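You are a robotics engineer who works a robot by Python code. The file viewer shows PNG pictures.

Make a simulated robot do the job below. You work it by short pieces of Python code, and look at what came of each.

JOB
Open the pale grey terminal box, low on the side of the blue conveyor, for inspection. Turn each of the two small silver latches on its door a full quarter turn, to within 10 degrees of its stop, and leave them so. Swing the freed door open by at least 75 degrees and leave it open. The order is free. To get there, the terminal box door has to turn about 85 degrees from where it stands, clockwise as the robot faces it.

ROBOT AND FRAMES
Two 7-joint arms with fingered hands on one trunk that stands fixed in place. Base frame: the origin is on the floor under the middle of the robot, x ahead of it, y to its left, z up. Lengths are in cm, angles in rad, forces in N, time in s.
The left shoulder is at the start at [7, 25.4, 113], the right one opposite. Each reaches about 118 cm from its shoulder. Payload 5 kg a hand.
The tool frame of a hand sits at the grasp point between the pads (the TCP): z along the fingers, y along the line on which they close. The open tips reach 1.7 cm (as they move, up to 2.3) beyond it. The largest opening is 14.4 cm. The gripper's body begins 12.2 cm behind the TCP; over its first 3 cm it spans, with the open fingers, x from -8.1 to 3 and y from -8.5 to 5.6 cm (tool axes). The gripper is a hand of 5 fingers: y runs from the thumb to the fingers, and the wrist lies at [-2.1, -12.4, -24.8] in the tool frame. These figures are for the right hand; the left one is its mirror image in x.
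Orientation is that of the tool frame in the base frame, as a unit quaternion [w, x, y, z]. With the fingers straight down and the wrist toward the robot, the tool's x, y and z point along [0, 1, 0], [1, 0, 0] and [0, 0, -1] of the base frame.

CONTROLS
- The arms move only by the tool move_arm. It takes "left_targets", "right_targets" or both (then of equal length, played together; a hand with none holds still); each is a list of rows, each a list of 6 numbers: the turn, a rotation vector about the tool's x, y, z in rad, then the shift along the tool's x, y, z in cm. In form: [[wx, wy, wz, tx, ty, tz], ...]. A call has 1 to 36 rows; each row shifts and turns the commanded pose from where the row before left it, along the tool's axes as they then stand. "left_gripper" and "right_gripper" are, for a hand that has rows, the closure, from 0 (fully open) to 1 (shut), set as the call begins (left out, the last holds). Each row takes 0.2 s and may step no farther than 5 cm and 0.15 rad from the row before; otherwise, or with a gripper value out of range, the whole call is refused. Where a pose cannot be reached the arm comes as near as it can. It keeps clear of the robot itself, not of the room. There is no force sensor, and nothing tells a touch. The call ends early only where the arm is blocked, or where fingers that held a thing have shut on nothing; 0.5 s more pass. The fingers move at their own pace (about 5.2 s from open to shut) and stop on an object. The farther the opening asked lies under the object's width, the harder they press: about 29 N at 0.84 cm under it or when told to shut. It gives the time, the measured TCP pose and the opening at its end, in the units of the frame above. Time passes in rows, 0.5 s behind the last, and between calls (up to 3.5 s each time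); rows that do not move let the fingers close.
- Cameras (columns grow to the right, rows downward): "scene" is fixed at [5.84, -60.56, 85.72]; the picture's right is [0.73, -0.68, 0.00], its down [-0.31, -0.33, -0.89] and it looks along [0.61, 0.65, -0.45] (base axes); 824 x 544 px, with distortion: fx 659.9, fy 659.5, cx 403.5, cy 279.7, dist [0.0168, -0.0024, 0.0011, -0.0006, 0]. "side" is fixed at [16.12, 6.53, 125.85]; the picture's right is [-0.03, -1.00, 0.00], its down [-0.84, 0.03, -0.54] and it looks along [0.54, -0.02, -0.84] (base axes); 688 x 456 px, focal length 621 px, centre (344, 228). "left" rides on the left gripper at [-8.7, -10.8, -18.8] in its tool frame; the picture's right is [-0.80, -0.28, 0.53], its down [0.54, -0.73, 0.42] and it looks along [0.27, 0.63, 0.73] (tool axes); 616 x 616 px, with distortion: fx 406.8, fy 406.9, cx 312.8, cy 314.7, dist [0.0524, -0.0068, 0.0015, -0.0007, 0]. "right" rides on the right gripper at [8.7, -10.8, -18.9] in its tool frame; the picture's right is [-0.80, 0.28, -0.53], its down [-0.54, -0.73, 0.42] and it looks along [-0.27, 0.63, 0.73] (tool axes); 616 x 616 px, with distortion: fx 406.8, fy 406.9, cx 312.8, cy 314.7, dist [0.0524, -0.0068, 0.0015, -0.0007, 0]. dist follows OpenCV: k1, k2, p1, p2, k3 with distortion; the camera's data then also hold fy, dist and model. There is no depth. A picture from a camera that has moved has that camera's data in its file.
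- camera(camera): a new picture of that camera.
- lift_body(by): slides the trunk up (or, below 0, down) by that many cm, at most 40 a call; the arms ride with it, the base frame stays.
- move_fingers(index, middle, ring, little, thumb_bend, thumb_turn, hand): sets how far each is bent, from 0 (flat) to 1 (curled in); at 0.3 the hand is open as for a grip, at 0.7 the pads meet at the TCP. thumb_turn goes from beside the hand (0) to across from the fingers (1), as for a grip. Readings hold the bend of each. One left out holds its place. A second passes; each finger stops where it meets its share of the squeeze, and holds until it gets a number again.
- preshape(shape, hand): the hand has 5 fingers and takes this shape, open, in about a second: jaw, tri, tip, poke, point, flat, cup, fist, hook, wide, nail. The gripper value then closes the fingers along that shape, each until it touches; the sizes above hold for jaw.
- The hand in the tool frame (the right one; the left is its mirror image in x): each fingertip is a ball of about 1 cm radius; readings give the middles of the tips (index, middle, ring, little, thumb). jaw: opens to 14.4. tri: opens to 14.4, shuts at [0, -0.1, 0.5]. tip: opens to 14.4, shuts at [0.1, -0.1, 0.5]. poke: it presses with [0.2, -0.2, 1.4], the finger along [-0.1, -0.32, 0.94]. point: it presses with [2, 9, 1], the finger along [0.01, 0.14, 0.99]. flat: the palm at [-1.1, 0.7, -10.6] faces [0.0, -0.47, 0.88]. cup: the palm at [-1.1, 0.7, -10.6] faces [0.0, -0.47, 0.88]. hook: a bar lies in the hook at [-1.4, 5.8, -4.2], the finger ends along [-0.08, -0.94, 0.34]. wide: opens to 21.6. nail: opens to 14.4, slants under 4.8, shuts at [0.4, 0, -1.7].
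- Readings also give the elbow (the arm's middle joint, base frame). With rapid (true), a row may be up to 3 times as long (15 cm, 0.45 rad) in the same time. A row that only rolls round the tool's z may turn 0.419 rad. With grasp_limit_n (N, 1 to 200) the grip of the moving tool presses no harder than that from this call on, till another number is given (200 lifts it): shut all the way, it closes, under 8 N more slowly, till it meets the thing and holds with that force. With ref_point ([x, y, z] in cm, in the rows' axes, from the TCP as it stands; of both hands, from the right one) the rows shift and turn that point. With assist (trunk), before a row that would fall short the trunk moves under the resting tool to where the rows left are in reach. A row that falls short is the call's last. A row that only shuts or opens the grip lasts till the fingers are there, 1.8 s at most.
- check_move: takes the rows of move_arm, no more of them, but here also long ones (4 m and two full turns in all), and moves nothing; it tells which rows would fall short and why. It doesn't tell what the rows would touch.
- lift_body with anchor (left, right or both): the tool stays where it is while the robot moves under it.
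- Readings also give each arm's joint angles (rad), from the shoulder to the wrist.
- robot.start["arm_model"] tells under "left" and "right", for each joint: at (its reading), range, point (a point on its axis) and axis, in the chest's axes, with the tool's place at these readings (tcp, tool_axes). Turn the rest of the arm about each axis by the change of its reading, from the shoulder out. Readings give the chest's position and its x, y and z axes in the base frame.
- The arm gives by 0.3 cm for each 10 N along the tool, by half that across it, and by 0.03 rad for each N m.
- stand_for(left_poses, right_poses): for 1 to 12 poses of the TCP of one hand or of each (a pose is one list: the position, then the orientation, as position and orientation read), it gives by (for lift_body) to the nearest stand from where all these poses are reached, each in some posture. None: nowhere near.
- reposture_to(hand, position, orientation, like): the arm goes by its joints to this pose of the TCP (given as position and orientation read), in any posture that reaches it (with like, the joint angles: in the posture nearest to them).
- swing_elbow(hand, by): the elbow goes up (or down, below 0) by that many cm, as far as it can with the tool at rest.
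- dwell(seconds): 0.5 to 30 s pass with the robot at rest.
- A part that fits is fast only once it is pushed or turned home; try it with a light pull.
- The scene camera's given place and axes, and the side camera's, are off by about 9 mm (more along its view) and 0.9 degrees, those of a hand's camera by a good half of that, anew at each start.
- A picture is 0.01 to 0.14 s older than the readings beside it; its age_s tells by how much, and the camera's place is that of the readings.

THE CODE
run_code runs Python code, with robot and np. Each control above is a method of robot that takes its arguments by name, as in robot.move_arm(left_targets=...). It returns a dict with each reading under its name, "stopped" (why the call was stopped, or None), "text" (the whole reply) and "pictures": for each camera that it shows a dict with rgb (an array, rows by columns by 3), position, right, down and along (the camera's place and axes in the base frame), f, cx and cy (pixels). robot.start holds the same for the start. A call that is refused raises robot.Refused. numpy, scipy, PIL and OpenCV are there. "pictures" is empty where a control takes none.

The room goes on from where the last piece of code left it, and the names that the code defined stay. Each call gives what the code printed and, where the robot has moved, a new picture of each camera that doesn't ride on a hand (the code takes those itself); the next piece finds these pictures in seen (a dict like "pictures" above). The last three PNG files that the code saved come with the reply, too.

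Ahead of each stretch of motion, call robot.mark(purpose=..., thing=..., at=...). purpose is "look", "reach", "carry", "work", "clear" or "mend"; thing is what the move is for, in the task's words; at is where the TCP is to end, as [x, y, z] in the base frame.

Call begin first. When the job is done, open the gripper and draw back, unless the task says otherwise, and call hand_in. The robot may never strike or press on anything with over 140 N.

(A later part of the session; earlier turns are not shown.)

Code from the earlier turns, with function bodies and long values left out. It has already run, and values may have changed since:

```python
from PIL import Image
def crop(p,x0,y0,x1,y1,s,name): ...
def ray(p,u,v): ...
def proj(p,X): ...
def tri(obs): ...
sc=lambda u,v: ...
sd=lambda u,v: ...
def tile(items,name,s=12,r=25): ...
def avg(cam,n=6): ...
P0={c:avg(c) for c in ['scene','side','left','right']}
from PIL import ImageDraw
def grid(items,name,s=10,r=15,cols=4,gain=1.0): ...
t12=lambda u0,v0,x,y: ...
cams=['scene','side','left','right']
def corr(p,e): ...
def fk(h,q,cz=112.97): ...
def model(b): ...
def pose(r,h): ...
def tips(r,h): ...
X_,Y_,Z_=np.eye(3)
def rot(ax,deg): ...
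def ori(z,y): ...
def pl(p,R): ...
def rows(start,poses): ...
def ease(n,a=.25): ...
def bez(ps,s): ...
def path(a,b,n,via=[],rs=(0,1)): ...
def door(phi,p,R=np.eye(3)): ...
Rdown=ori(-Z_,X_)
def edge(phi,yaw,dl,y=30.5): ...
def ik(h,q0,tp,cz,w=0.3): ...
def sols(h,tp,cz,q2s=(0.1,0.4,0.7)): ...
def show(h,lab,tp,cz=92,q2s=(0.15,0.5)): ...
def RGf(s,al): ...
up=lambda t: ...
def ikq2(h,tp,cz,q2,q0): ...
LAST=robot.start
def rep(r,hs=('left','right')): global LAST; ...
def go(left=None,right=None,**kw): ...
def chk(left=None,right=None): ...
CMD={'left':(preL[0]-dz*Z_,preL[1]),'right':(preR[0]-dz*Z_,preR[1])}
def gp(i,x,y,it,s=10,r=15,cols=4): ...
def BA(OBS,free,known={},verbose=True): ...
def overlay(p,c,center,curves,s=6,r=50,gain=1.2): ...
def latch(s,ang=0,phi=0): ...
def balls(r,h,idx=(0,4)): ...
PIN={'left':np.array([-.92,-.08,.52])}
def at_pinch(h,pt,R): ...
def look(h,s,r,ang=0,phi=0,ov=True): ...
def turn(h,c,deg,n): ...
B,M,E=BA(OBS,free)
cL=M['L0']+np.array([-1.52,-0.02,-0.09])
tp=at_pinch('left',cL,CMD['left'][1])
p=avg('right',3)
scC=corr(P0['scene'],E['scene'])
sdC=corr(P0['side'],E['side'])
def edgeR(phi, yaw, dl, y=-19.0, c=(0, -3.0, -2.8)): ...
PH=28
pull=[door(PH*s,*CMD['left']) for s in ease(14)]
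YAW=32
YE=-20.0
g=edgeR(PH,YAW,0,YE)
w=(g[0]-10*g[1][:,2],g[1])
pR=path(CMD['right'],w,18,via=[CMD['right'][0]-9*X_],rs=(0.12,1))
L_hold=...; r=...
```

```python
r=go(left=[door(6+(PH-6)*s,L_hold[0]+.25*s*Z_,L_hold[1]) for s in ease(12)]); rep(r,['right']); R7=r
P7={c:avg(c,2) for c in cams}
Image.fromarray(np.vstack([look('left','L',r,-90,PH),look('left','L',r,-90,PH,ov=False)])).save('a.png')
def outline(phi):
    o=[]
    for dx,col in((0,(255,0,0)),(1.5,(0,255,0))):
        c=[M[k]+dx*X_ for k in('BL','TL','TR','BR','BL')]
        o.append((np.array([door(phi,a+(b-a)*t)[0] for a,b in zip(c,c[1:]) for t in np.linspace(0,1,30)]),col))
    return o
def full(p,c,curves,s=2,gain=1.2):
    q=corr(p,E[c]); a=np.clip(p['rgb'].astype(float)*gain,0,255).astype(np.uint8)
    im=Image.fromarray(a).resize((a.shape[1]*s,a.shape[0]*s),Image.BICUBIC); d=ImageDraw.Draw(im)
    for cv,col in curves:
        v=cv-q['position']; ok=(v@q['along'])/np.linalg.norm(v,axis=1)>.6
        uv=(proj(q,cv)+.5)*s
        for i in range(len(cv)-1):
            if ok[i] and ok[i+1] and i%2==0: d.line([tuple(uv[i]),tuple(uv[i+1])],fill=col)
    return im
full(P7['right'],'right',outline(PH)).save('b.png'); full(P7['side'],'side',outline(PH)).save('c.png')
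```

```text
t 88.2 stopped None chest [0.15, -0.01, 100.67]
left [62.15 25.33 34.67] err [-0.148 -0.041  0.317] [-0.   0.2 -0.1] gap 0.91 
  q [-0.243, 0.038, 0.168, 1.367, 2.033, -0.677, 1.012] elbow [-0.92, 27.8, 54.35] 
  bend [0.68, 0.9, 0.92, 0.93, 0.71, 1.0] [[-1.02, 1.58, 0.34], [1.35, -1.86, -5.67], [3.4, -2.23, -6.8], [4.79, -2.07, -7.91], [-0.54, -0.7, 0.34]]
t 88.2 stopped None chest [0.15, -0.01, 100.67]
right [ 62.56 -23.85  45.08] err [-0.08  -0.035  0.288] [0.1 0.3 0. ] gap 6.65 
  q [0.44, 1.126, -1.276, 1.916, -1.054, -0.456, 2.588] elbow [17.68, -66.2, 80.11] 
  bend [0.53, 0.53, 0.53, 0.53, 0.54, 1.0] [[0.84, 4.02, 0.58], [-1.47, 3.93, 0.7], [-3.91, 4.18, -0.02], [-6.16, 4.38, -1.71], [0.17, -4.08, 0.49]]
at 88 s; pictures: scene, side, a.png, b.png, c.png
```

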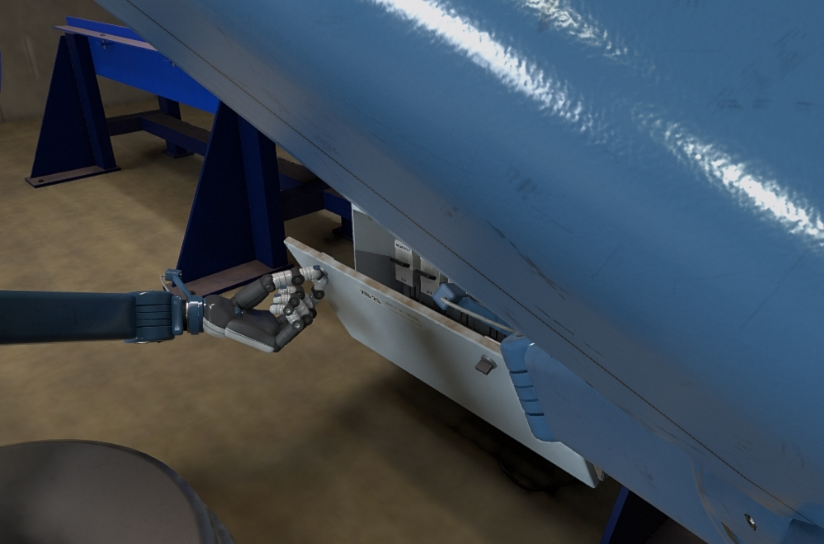

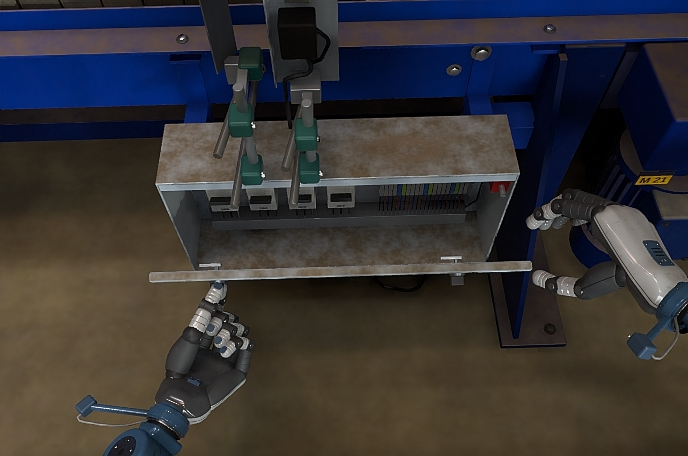

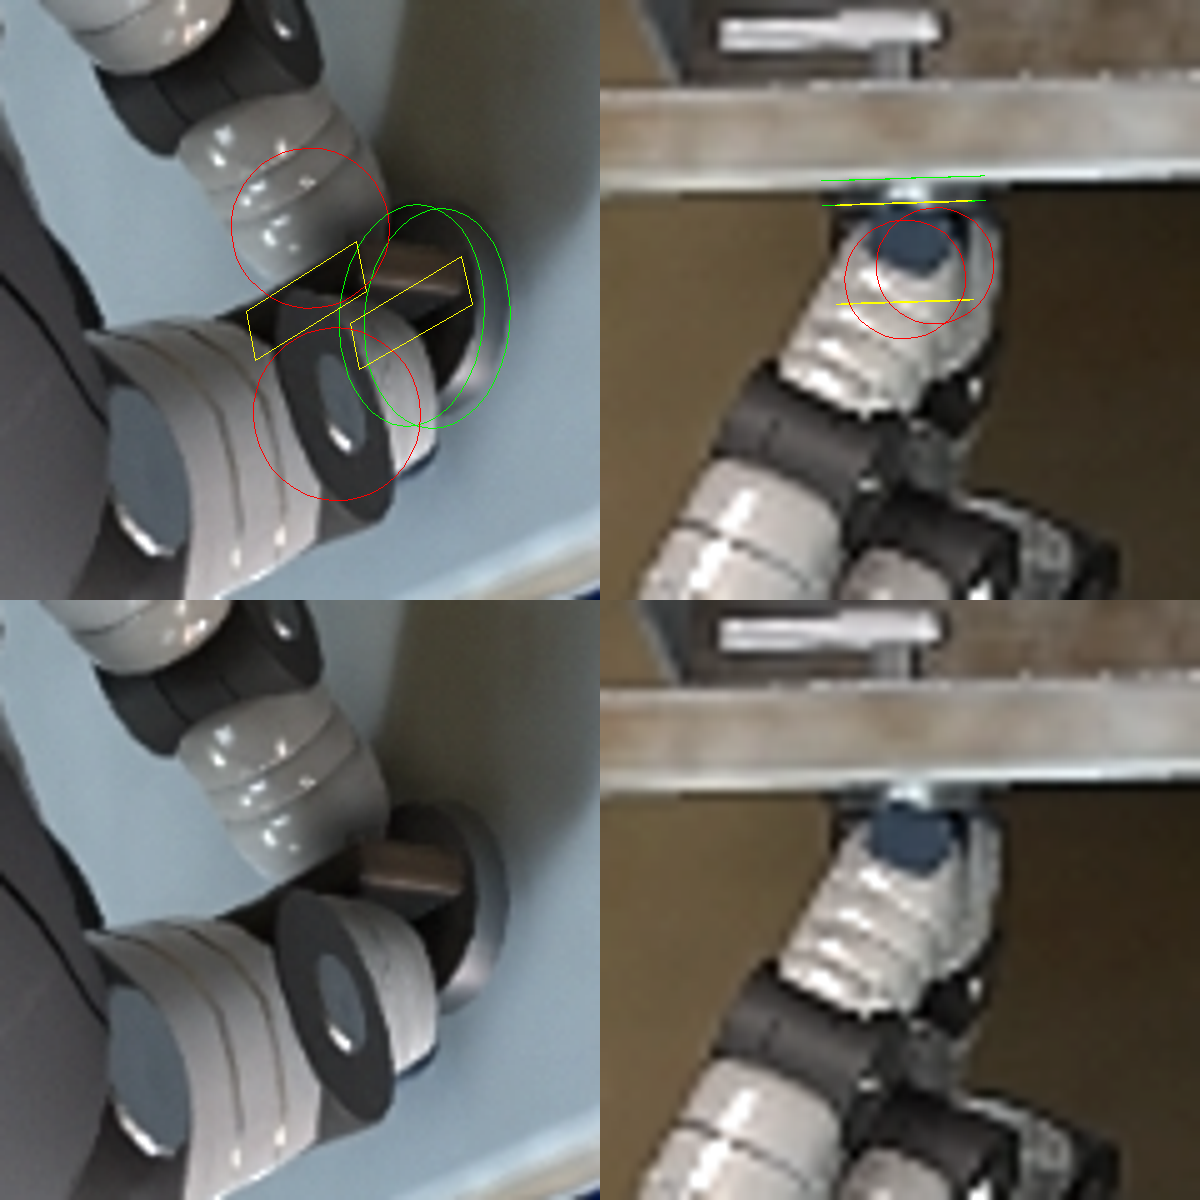

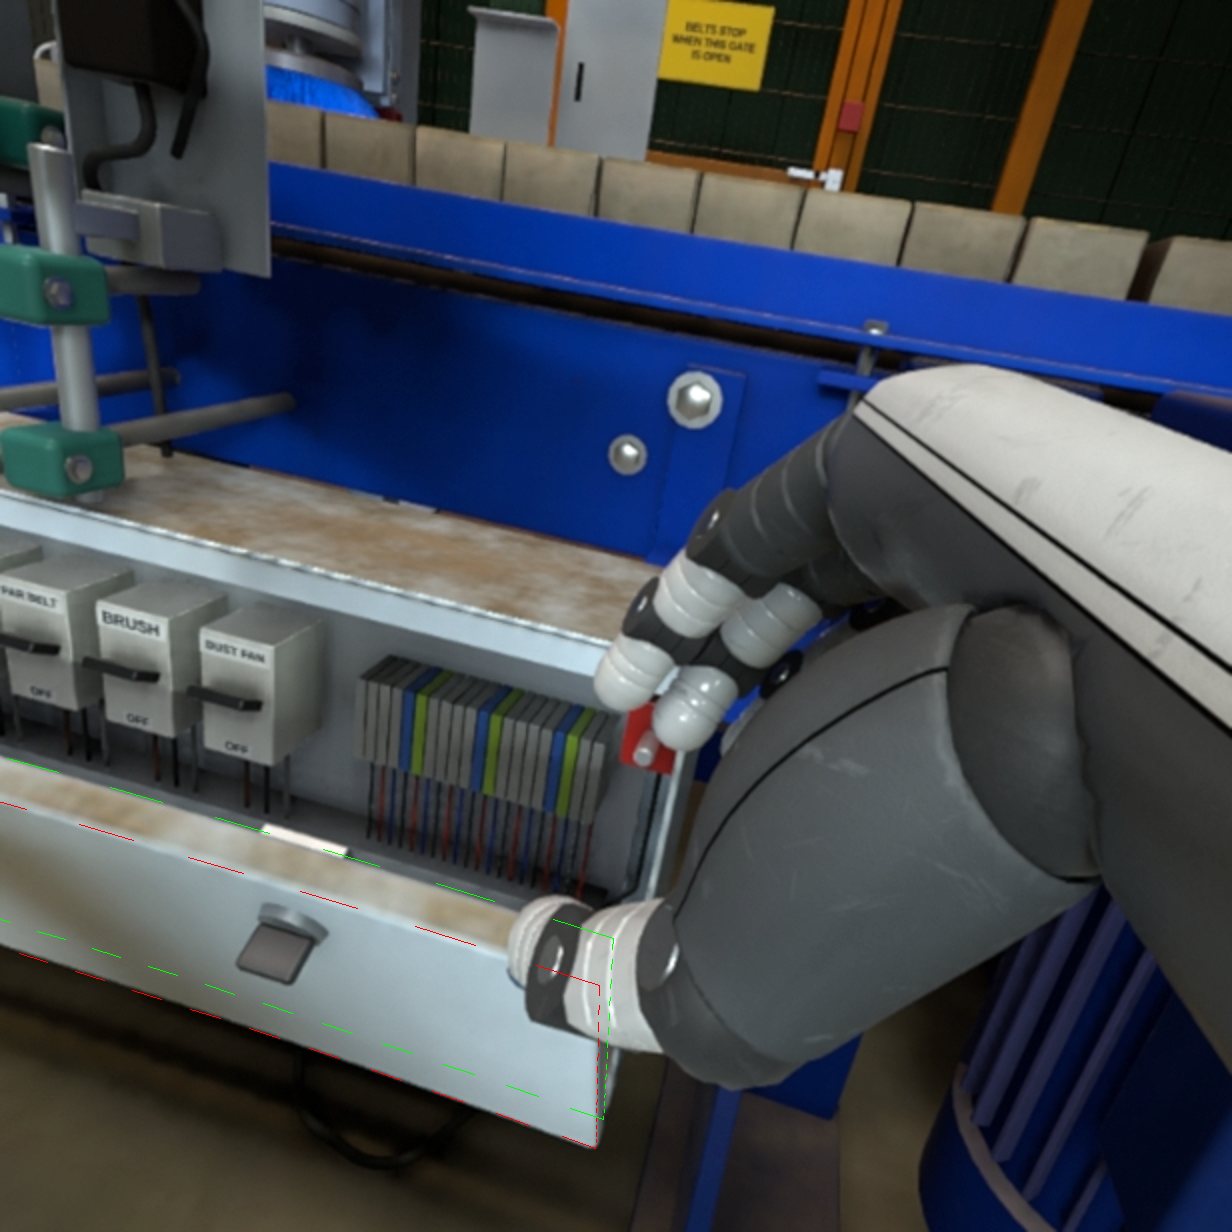

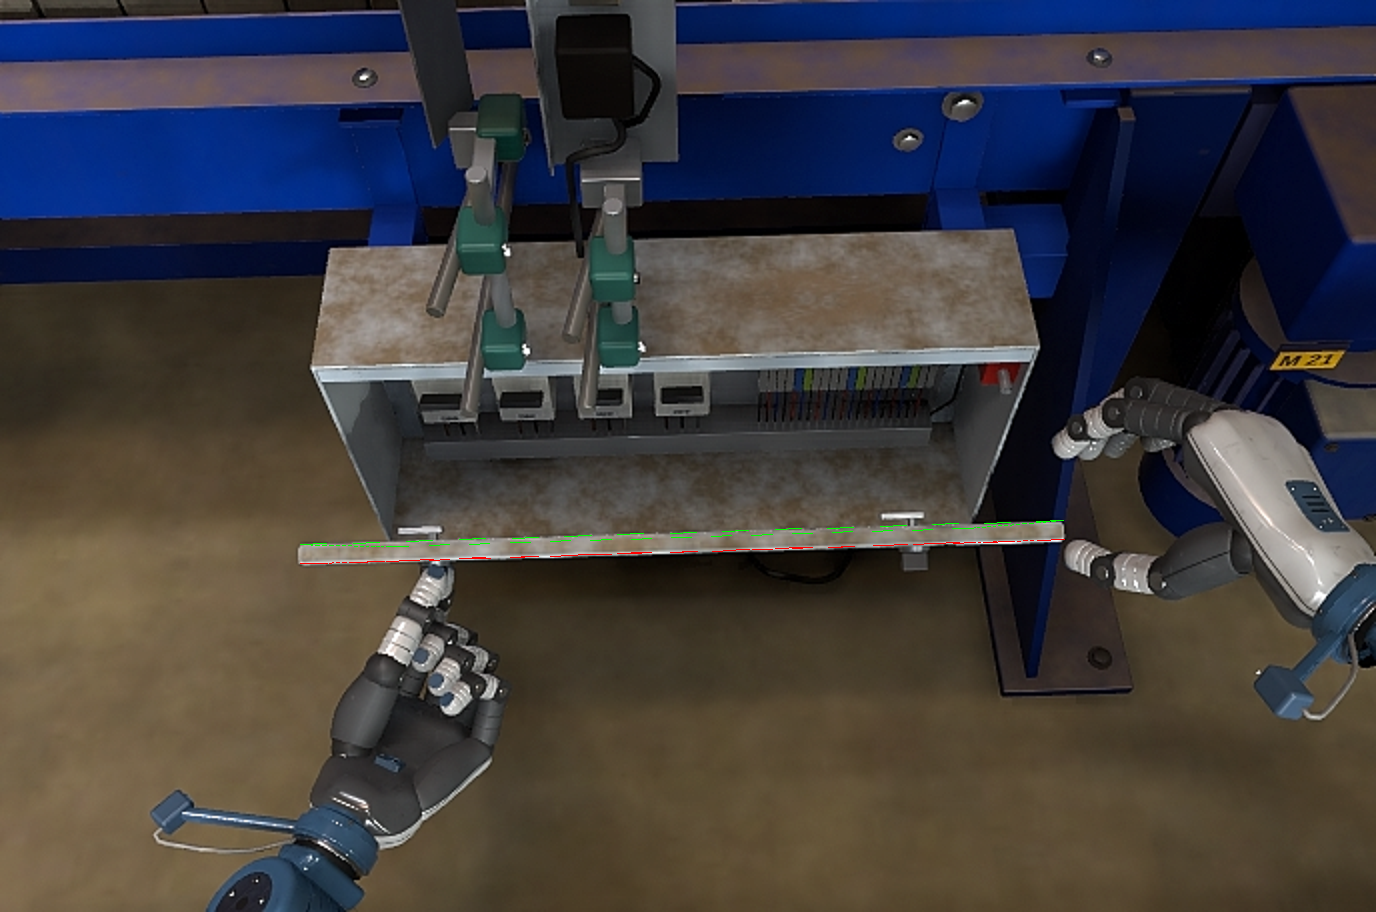

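```python
def cage(phi,dl,extra=0): return edgeR(phi,YAW,dl,YE,c=(0.1,-3.0-1.15*min(dl/18,1)+extra,-3.2))
g=cage(PH,0,0.3)
pR=path(CMD['right'],g,8,via=[g[0]-4*g[1][:,2]-0.9*g[1][:,1]])
assert chk(right=pR)
robot.mark(purpose='reach',thing='top edge of the terminal box door',at=g[0].round(1).tolist())
r=go(right=pR)
pa=avg('right',2); sa=avg('side',2)
th=tips(r,'right')[4]; print('thumb in door frame',door(-PH,th)[0])
if np.linalg.norm(pose(r,'right')[0]-CMD['right'][0])<.6:
    robot.mark(purpose='clear',thing='left silver latch',at=[52,42,48])
    r=robot.move_fingers(hand='left',index=0.62,thumb_bend=0.61); rep(r)
pb=avg('right',2); sb=avg('side',2)
Image.fromarray(np.vstack([np.hstack([overlay(p,'right',th,[],s=3,r=100),overlay(s_,'side',th,[],s=5,r=60)]) for p,s_ in((pa,sa),(pb,sb))])).save('a.png')
Image.fromarray(np.vstack([look('left','L',r,-90,PH),look('left','L',r,-90,PH,ov=False)])).save('b.png')
```

```text
right_targets 8 max turn 0.0 max step 1.75
every row is in reach
right fingertips at the last pose, as now bent (base frame): [[70.0, -17.4, 38.9], [70.5, -19.4, 37.8], [71.0, -21.7, 37.2], [71.1, -24.5, 37.6], [62.9, -18.1, 35.0]]
t 90.3 stopped None chest [0.18, 0.02, 100.65]
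right [ 66.44 -18.44  36.96] err [-0.101 -0.051  0.143] [0.1 0.3 0. ] gap 6.65 
  q [0.445, 0.906, -1.288, 1.686, -1.147, -0.442, 2.625] elbow [21.65, -59.96, 72.7] 
  bend [0.53, 0.53, 0.53, 0.53, 0.54, 1.0] [[0.84, 4.02, 0.58], [-1.47, 3.93, 0.7], [-3.91, 4.18, -0.02], [-6.16, 4.38, -1.71], [0.17, -4.08, 0.49]]
thumb in door frame [ 75.746 -18.034  39.035]
t 91.7 stopped None chest [0.24, 0.05, 100.65]
left [62.1  25.3  34.41] err [-0.198 -0.071  0.057] [ 0.   0.2 -0. ] gap 3.76 
  q [-0.239, 0.035, 0.173, 1.358, 2.037, -0.684, 1.0] elbow [-0.91, 27.75, 54.21] 
  bend [0.63, 0.9, 0.92, 0.93, 0.6, 0.99] [[-0.97, 2.34, 0.45], [1.35, -1.86, -5.67], [3.4, -2.23, -6.8], [4.79, -2.07, -7.91], [-0.42, -2.91, 0.41]]
right [ 66.41 -18.48  36.92] err [-0.131 -0.091  0.103] [-0.2  0.3 -0.1] gap 6.57 
  q [0.445, 0.908, -1.288, 1.686, -1.147, -0.442, 2.623] elbow [21.22, -60.19, 72.54] 
  bend [0.53, 0.53, 0.53, 0.53, 0.57, 1.0] [[0.84, 4.02, 0.58], [-1.47, 3.93, 0.7], [-3.91, 4.18, -0.02], [-6.16, 4.38, -1.71], [0.2, -4.04, 0.54]]
at 92 s; pictures: scene, side, a.png, b.png
```

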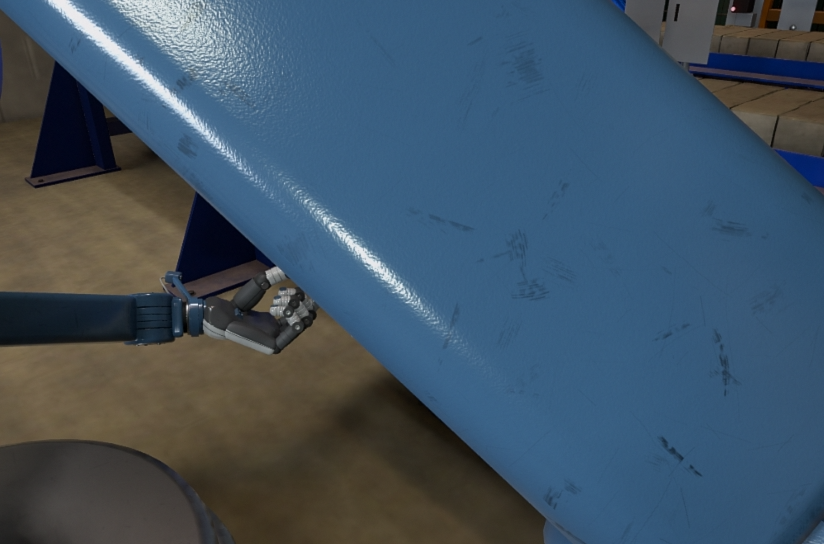

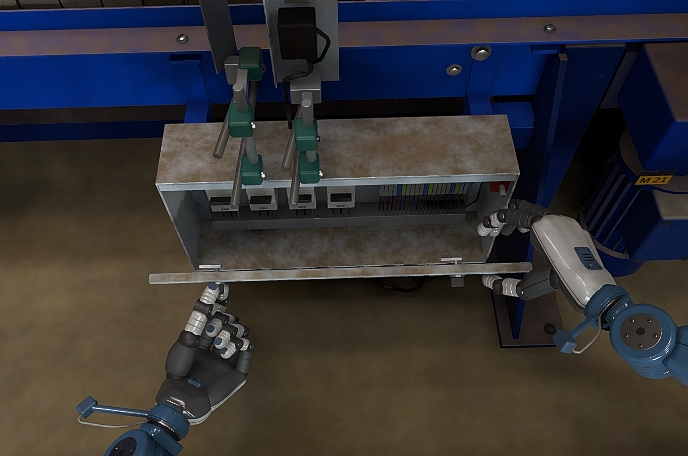

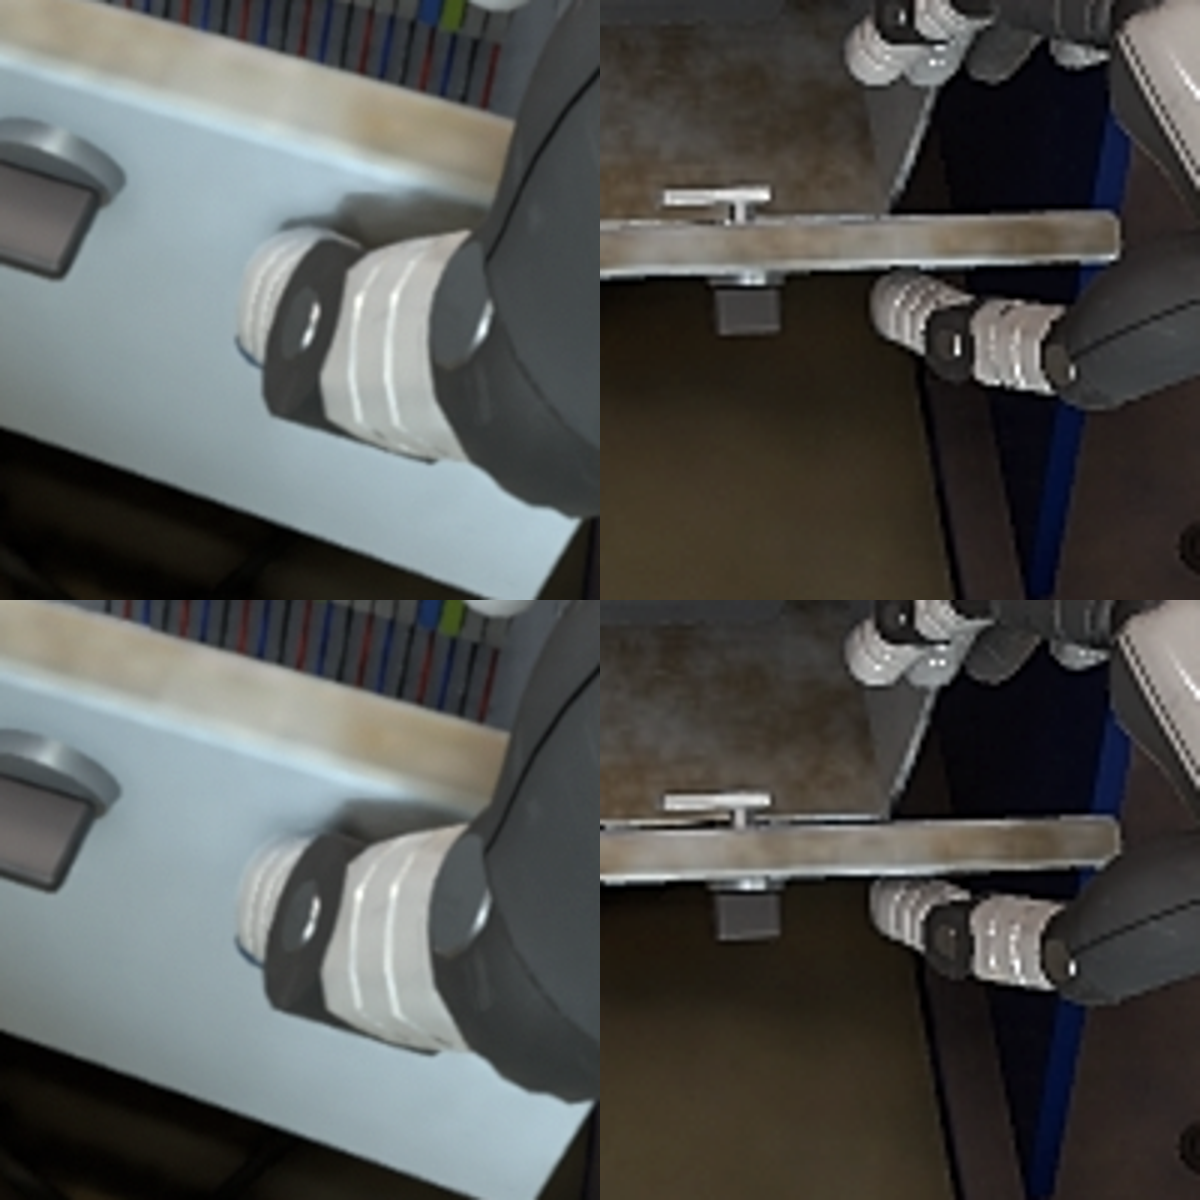

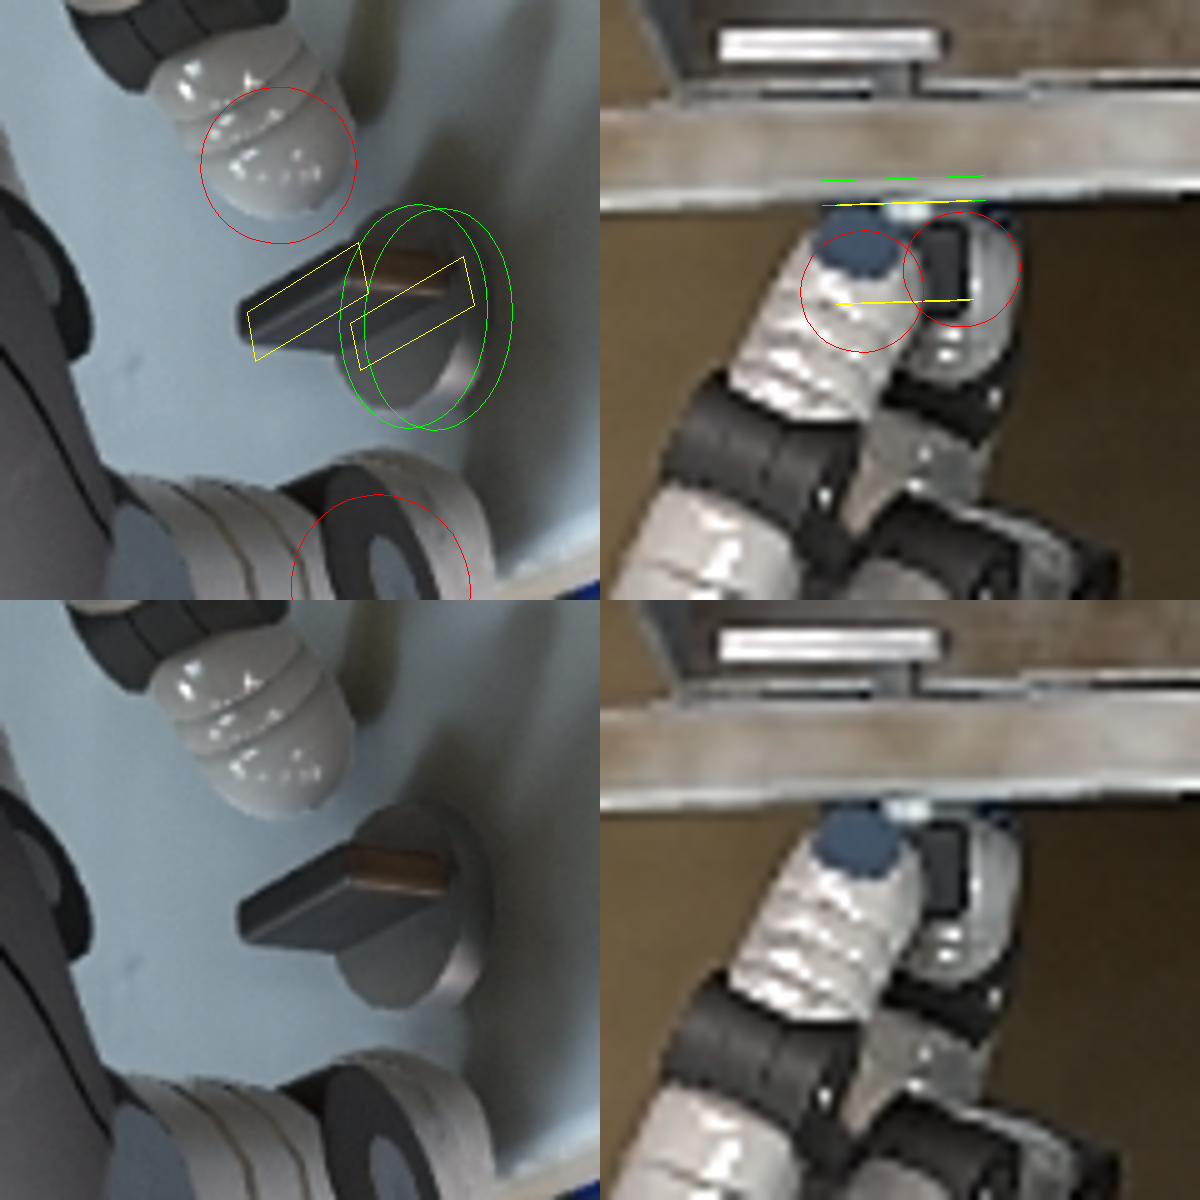

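```python
nout=rot(Y_,-PH)@(-X_)
Lend=(np.array([54,43,48.]),door(8,*L_hold)[1])
pL=path(CMD['left'],Lend,14,via=[CMD['left'][0]+5*nout,[53,34,37]],rs=(.2,1))
dlf=lambda f:40*min(1,(f-PH)/(90-PH))
def swing(f0,f1,n): return [cage(f,dlf(f),0.3*max(0,1-(f-PH)/20)) for f in f0+(f1-f0)*ease(n)]
pR=[CMD['right']]*7+swing(PH,62,15)
pL=pL+[pL[-1]]*(len(pR)-len(pL))
# clearance of the left fingertips from the moving door
ft=np.array(LAST['left_fingertips']); fs=[PH]*7+list(PH+(62-PH)*ease(15))
print([ (round(f),door(-f,p+R@ft[0])[0].round(1).tolist()) for f,(p,R) in list(zip(fs,pL))[:15]])
if chk(pL,pR) and chk(right=swing(PH,96,20)):
    robot.mark(purpose='work',thing='terminal box door',at=cage(90,40)[0].round(1).tolist())
    r=go(pL,pR)
    P8={c:avg(c,1) for c in cams}
    full(P8['right'],'right',outline(62)).save('b.png'); full(P8['side'],'side',outline(62)).save('c.png'); full(P8['left'],'left',outline(62)).save('a.png')
```

```text
[(28, [75.4, 25.6, 36.5]), (28, [74.7, 25.7, 36.6]), (28, [73.7, 26.2, 37.0]), (28, [72.7, 27.0, 37.6]), (28, [71.8, 28.1, 38.5]), (28, [71.2, 29.4, 39.6]), (28, [70.8, 31.0, 41.0]), (29, [71.0, 32.8, 42.6]), (30, [72.0, 34.8, 44.5]), (33, [74.0, 37.0, 46.7]), (35, [76.7, 39.2, 48.8]), (38, [79.7, 41.3, 50.7]), (41, [82.7, 42.7, 51.8]), (44, [85.1, 43.2, 51.9]), (46, [87.1, 43.2, 51.5])]
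left_targets 22 max turn 0.038 max step 3.17
right_targets 22 max turn 0.027 max step 1.38
every row is in reach
left fingertips at the last pose, as now bent (base frame): [[55.1, 43.3, 45.7], [48.2, 44.3, 49.0], [46.3, 42.8, 49.3], [44.6, 42.0, 49.2], [54.2, 43.9, 50.9]]
right fingertips at the last pose, as now bent (base frame): [[57.9, -16.0, 28.3], [58.9, -17.9, 27.7], [59.8, -20.2, 27.6], [60.1, -22.9, 28.4], [52.3, -18.1, 22.8]]
right_targets 20 max turn 0.051 max step 2.15
every row is in reach
right fingertips at the last pose, as now bent (base frame): [[53.5, -15.1, 12.2], [54.6, -17.1, 12.2], [55.5, -19.3, 12.8], [55.6, -21.8, 14.1], [50.0, -18.4, 5.7]]
t 96.6 stopped None chest [0.2, -0.02, 100.57]
left [54.04 43.05 48.11] err [0.04 0.05 0.11] [ 0.1 -0.   0.1] gap 3.77 
  q [-0.663, 0.784, 0.082, 1.929, 1.895, -0.264, 1.993] elbow [-10.55, 58.38, 72.58] 
  bend [0.62, 0.9, 0.92, 0.93, 0.62, 1.0] [[-0.92, 2.44, 0.57], [1.35, -1.86, -5.67], [3.4, -2.23, -6.8], [4.79, -2.07, -7.91], [-0.46, -2.75, 0.57]]
right [ 54.8  -17.73  25.54] err [-0.38  -0.04   0.003] [0.4 0.1 0.3] gap 7.01 
  q [0.291, 0.806, -1.426, 1.438, -1.864, -0.766, 2.941] elbow [17.61, -56.81, 67.39] 
  bend [0.53, 0.53, 0.53, 0.53, 0.53, 0.99] [[0.84, 4.02, 0.58], [-1.47, 3.93, 0.7], [-3.91, 4.18, -0.02], [-6.16, 4.38, -1.71], [0.28, -4.34, 0.53]]
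at 97 s; pictures: scene, side, b.png, c.png, a.png
```

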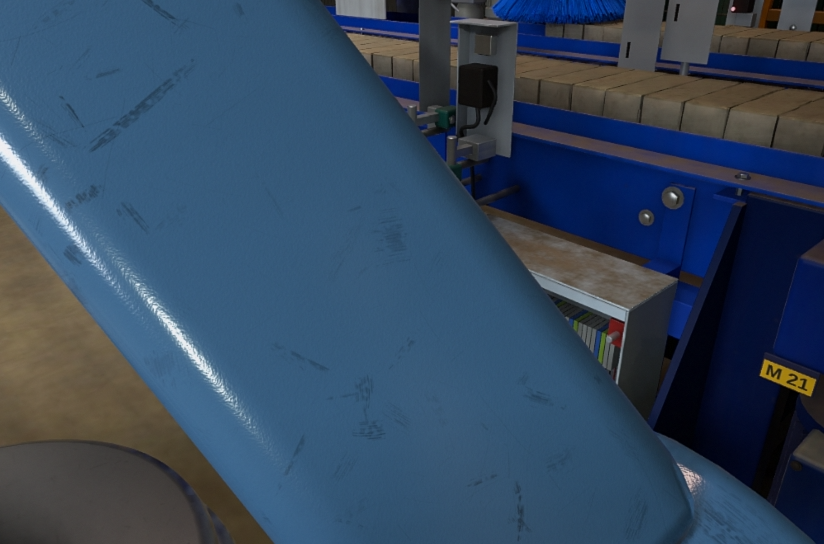

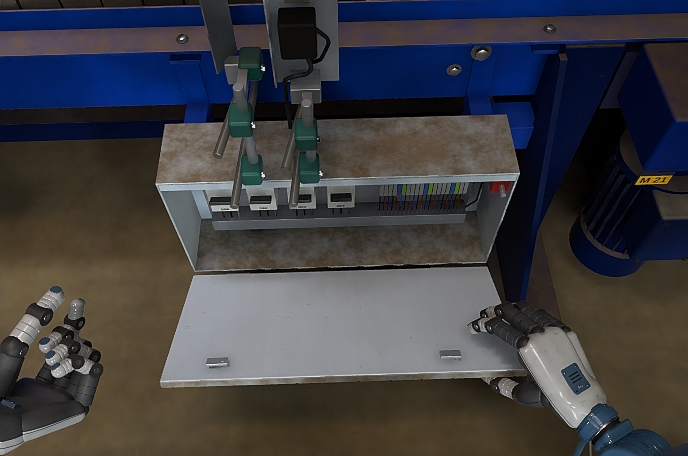

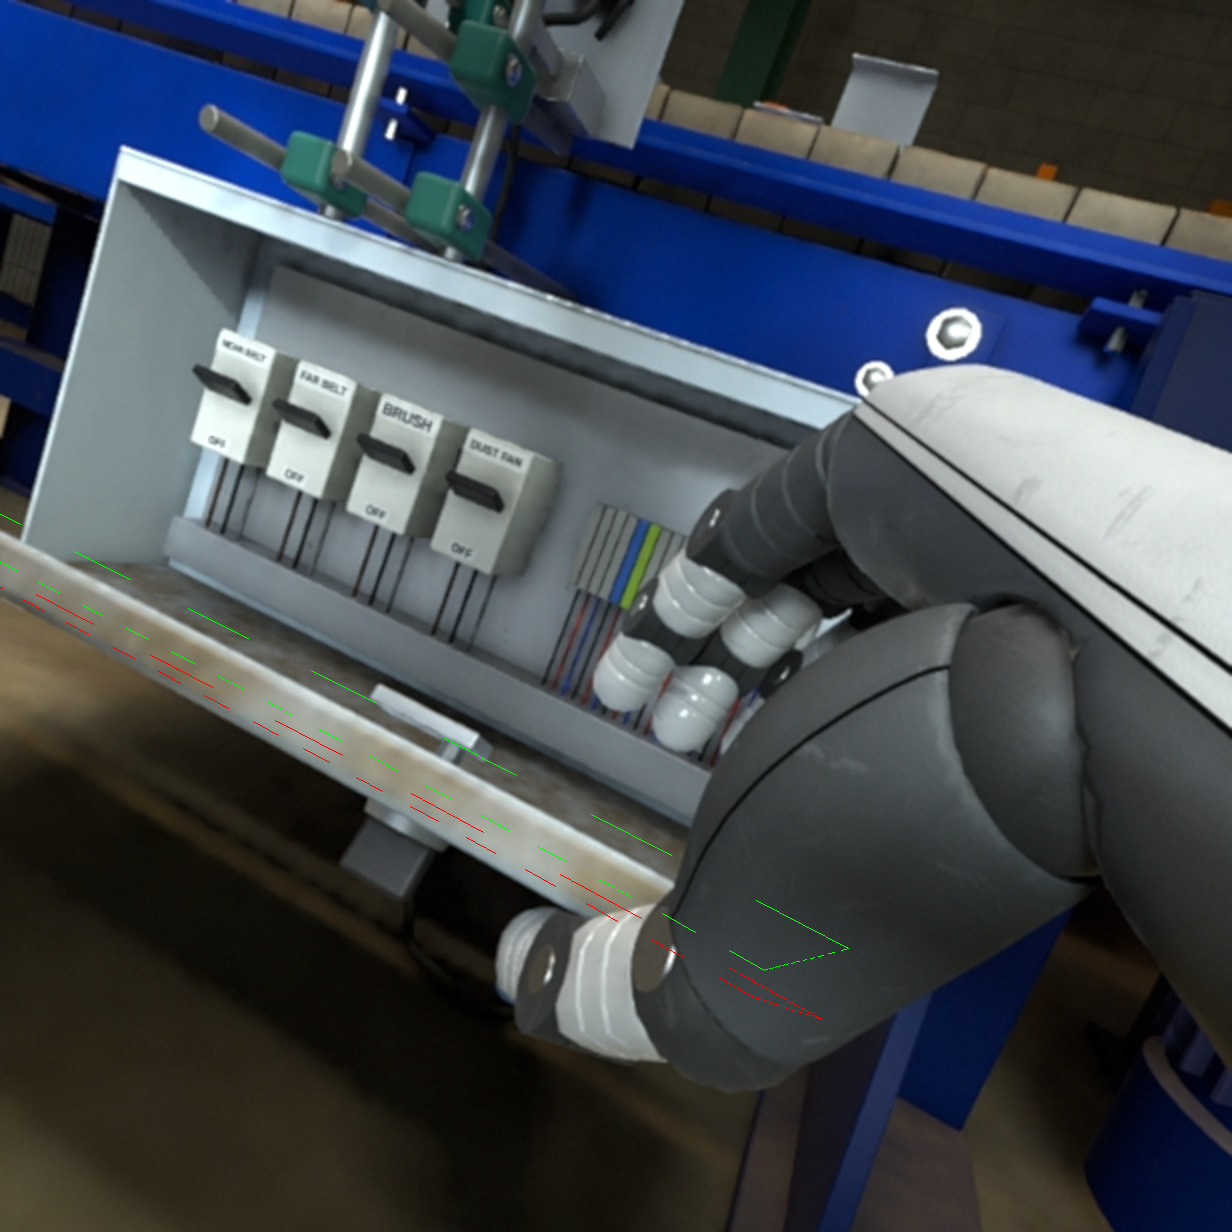

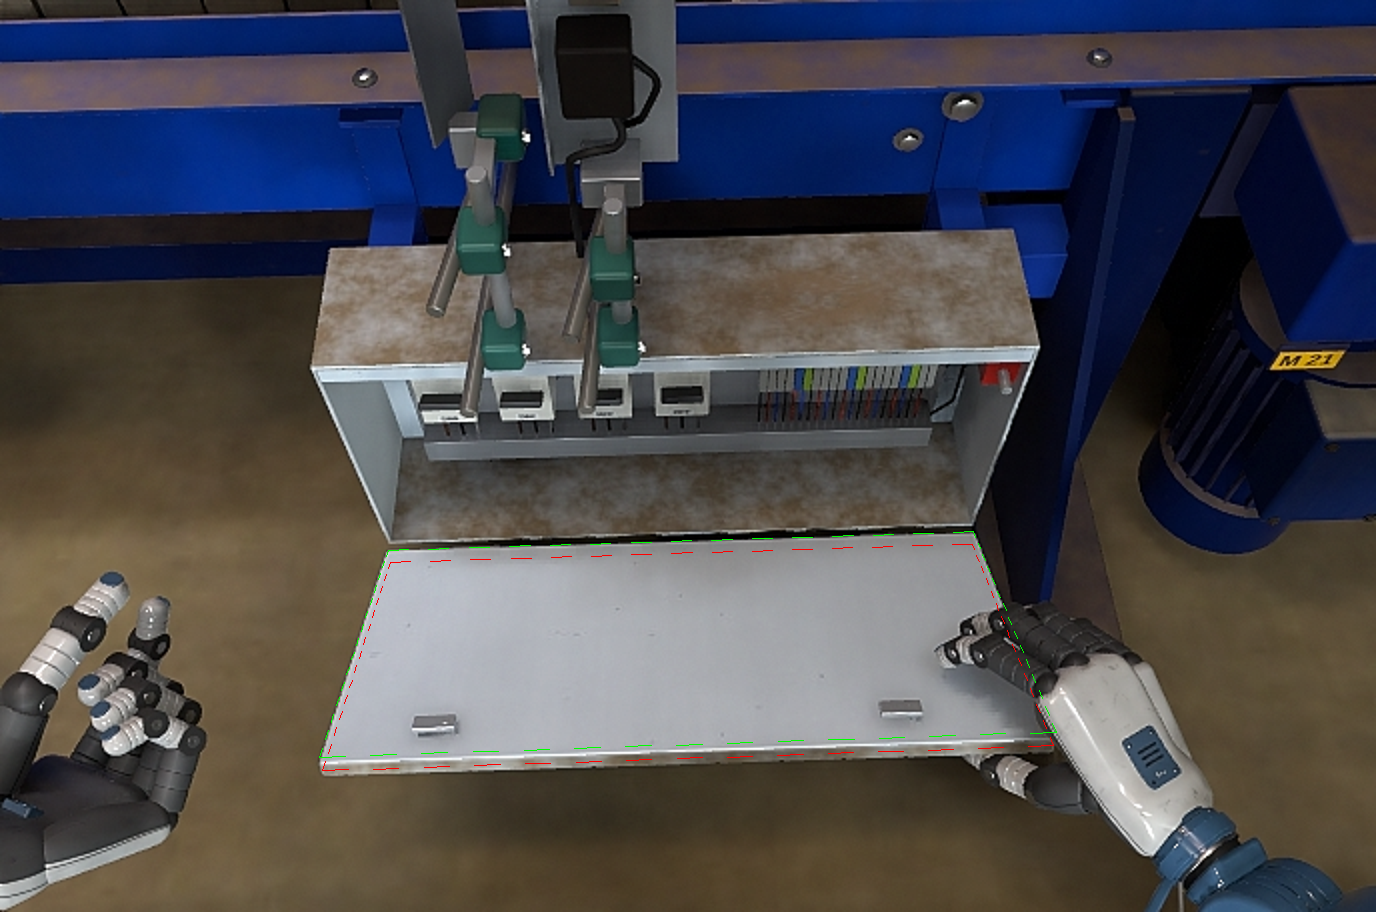

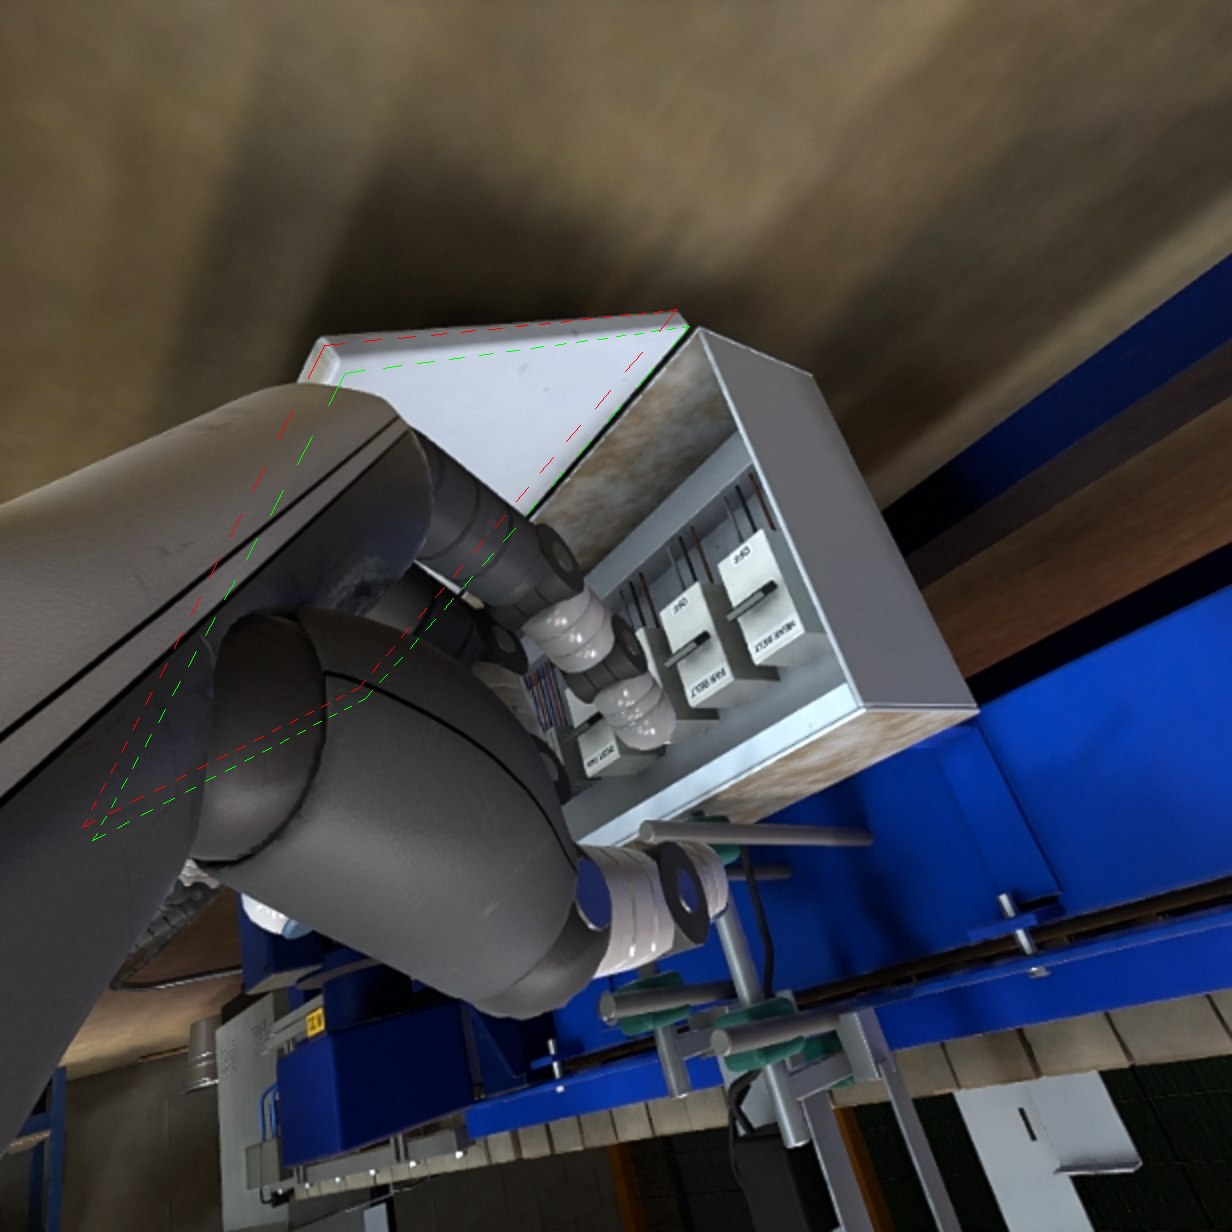

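```python
pR=swing(62,86.5,13)
assert chk(right=pR)
r=go(right=pR)
P9={c:avg(c,1) for c in cams}
full(P9['right'],'right',outline(88)).save('b.png'); full(P9['side'],'side',outline(88)).save('c.png'); full(P9['left'],'left',outline(88)).save('a.png')
```

```text
right_targets 13 max turn 0.023 max step 1.19
every row is in reach
right fingertips at the last pose, as now bent (base frame): [[53.8, -15.2, 16.5], [55.0, -17.2, 16.3], [55.9, -19.4, 16.7], [56.2, -21.9, 18.0], [49.2, -18.4, 10.1]]
t 99.5 stopped None chest [0.2, 0.02, 100.57]
right [ 51.17 -17.31  13.59] err [-0.537  0.088  0.114] [ 0.7 -0.4  0.1] gap 7.14 
  q [0.251, 0.527, -1.515, 0.895, -2.079, -1.084, 3.002] elbow [17.85, -46.35, 59.76] 
  bend [0.53, 0.53, 0.53, 0.53, 0.52, 0.99] [[0.84, 4.02, 0.58], [-1.47, 3.93, 0.7], [-3.91, 4.18, -0.02], [-6.16, 4.38, -1.71], [0.2, -4.49, 0.49]]
at 100 s; pictures: scene, side, b.png, c.png, a.png
```

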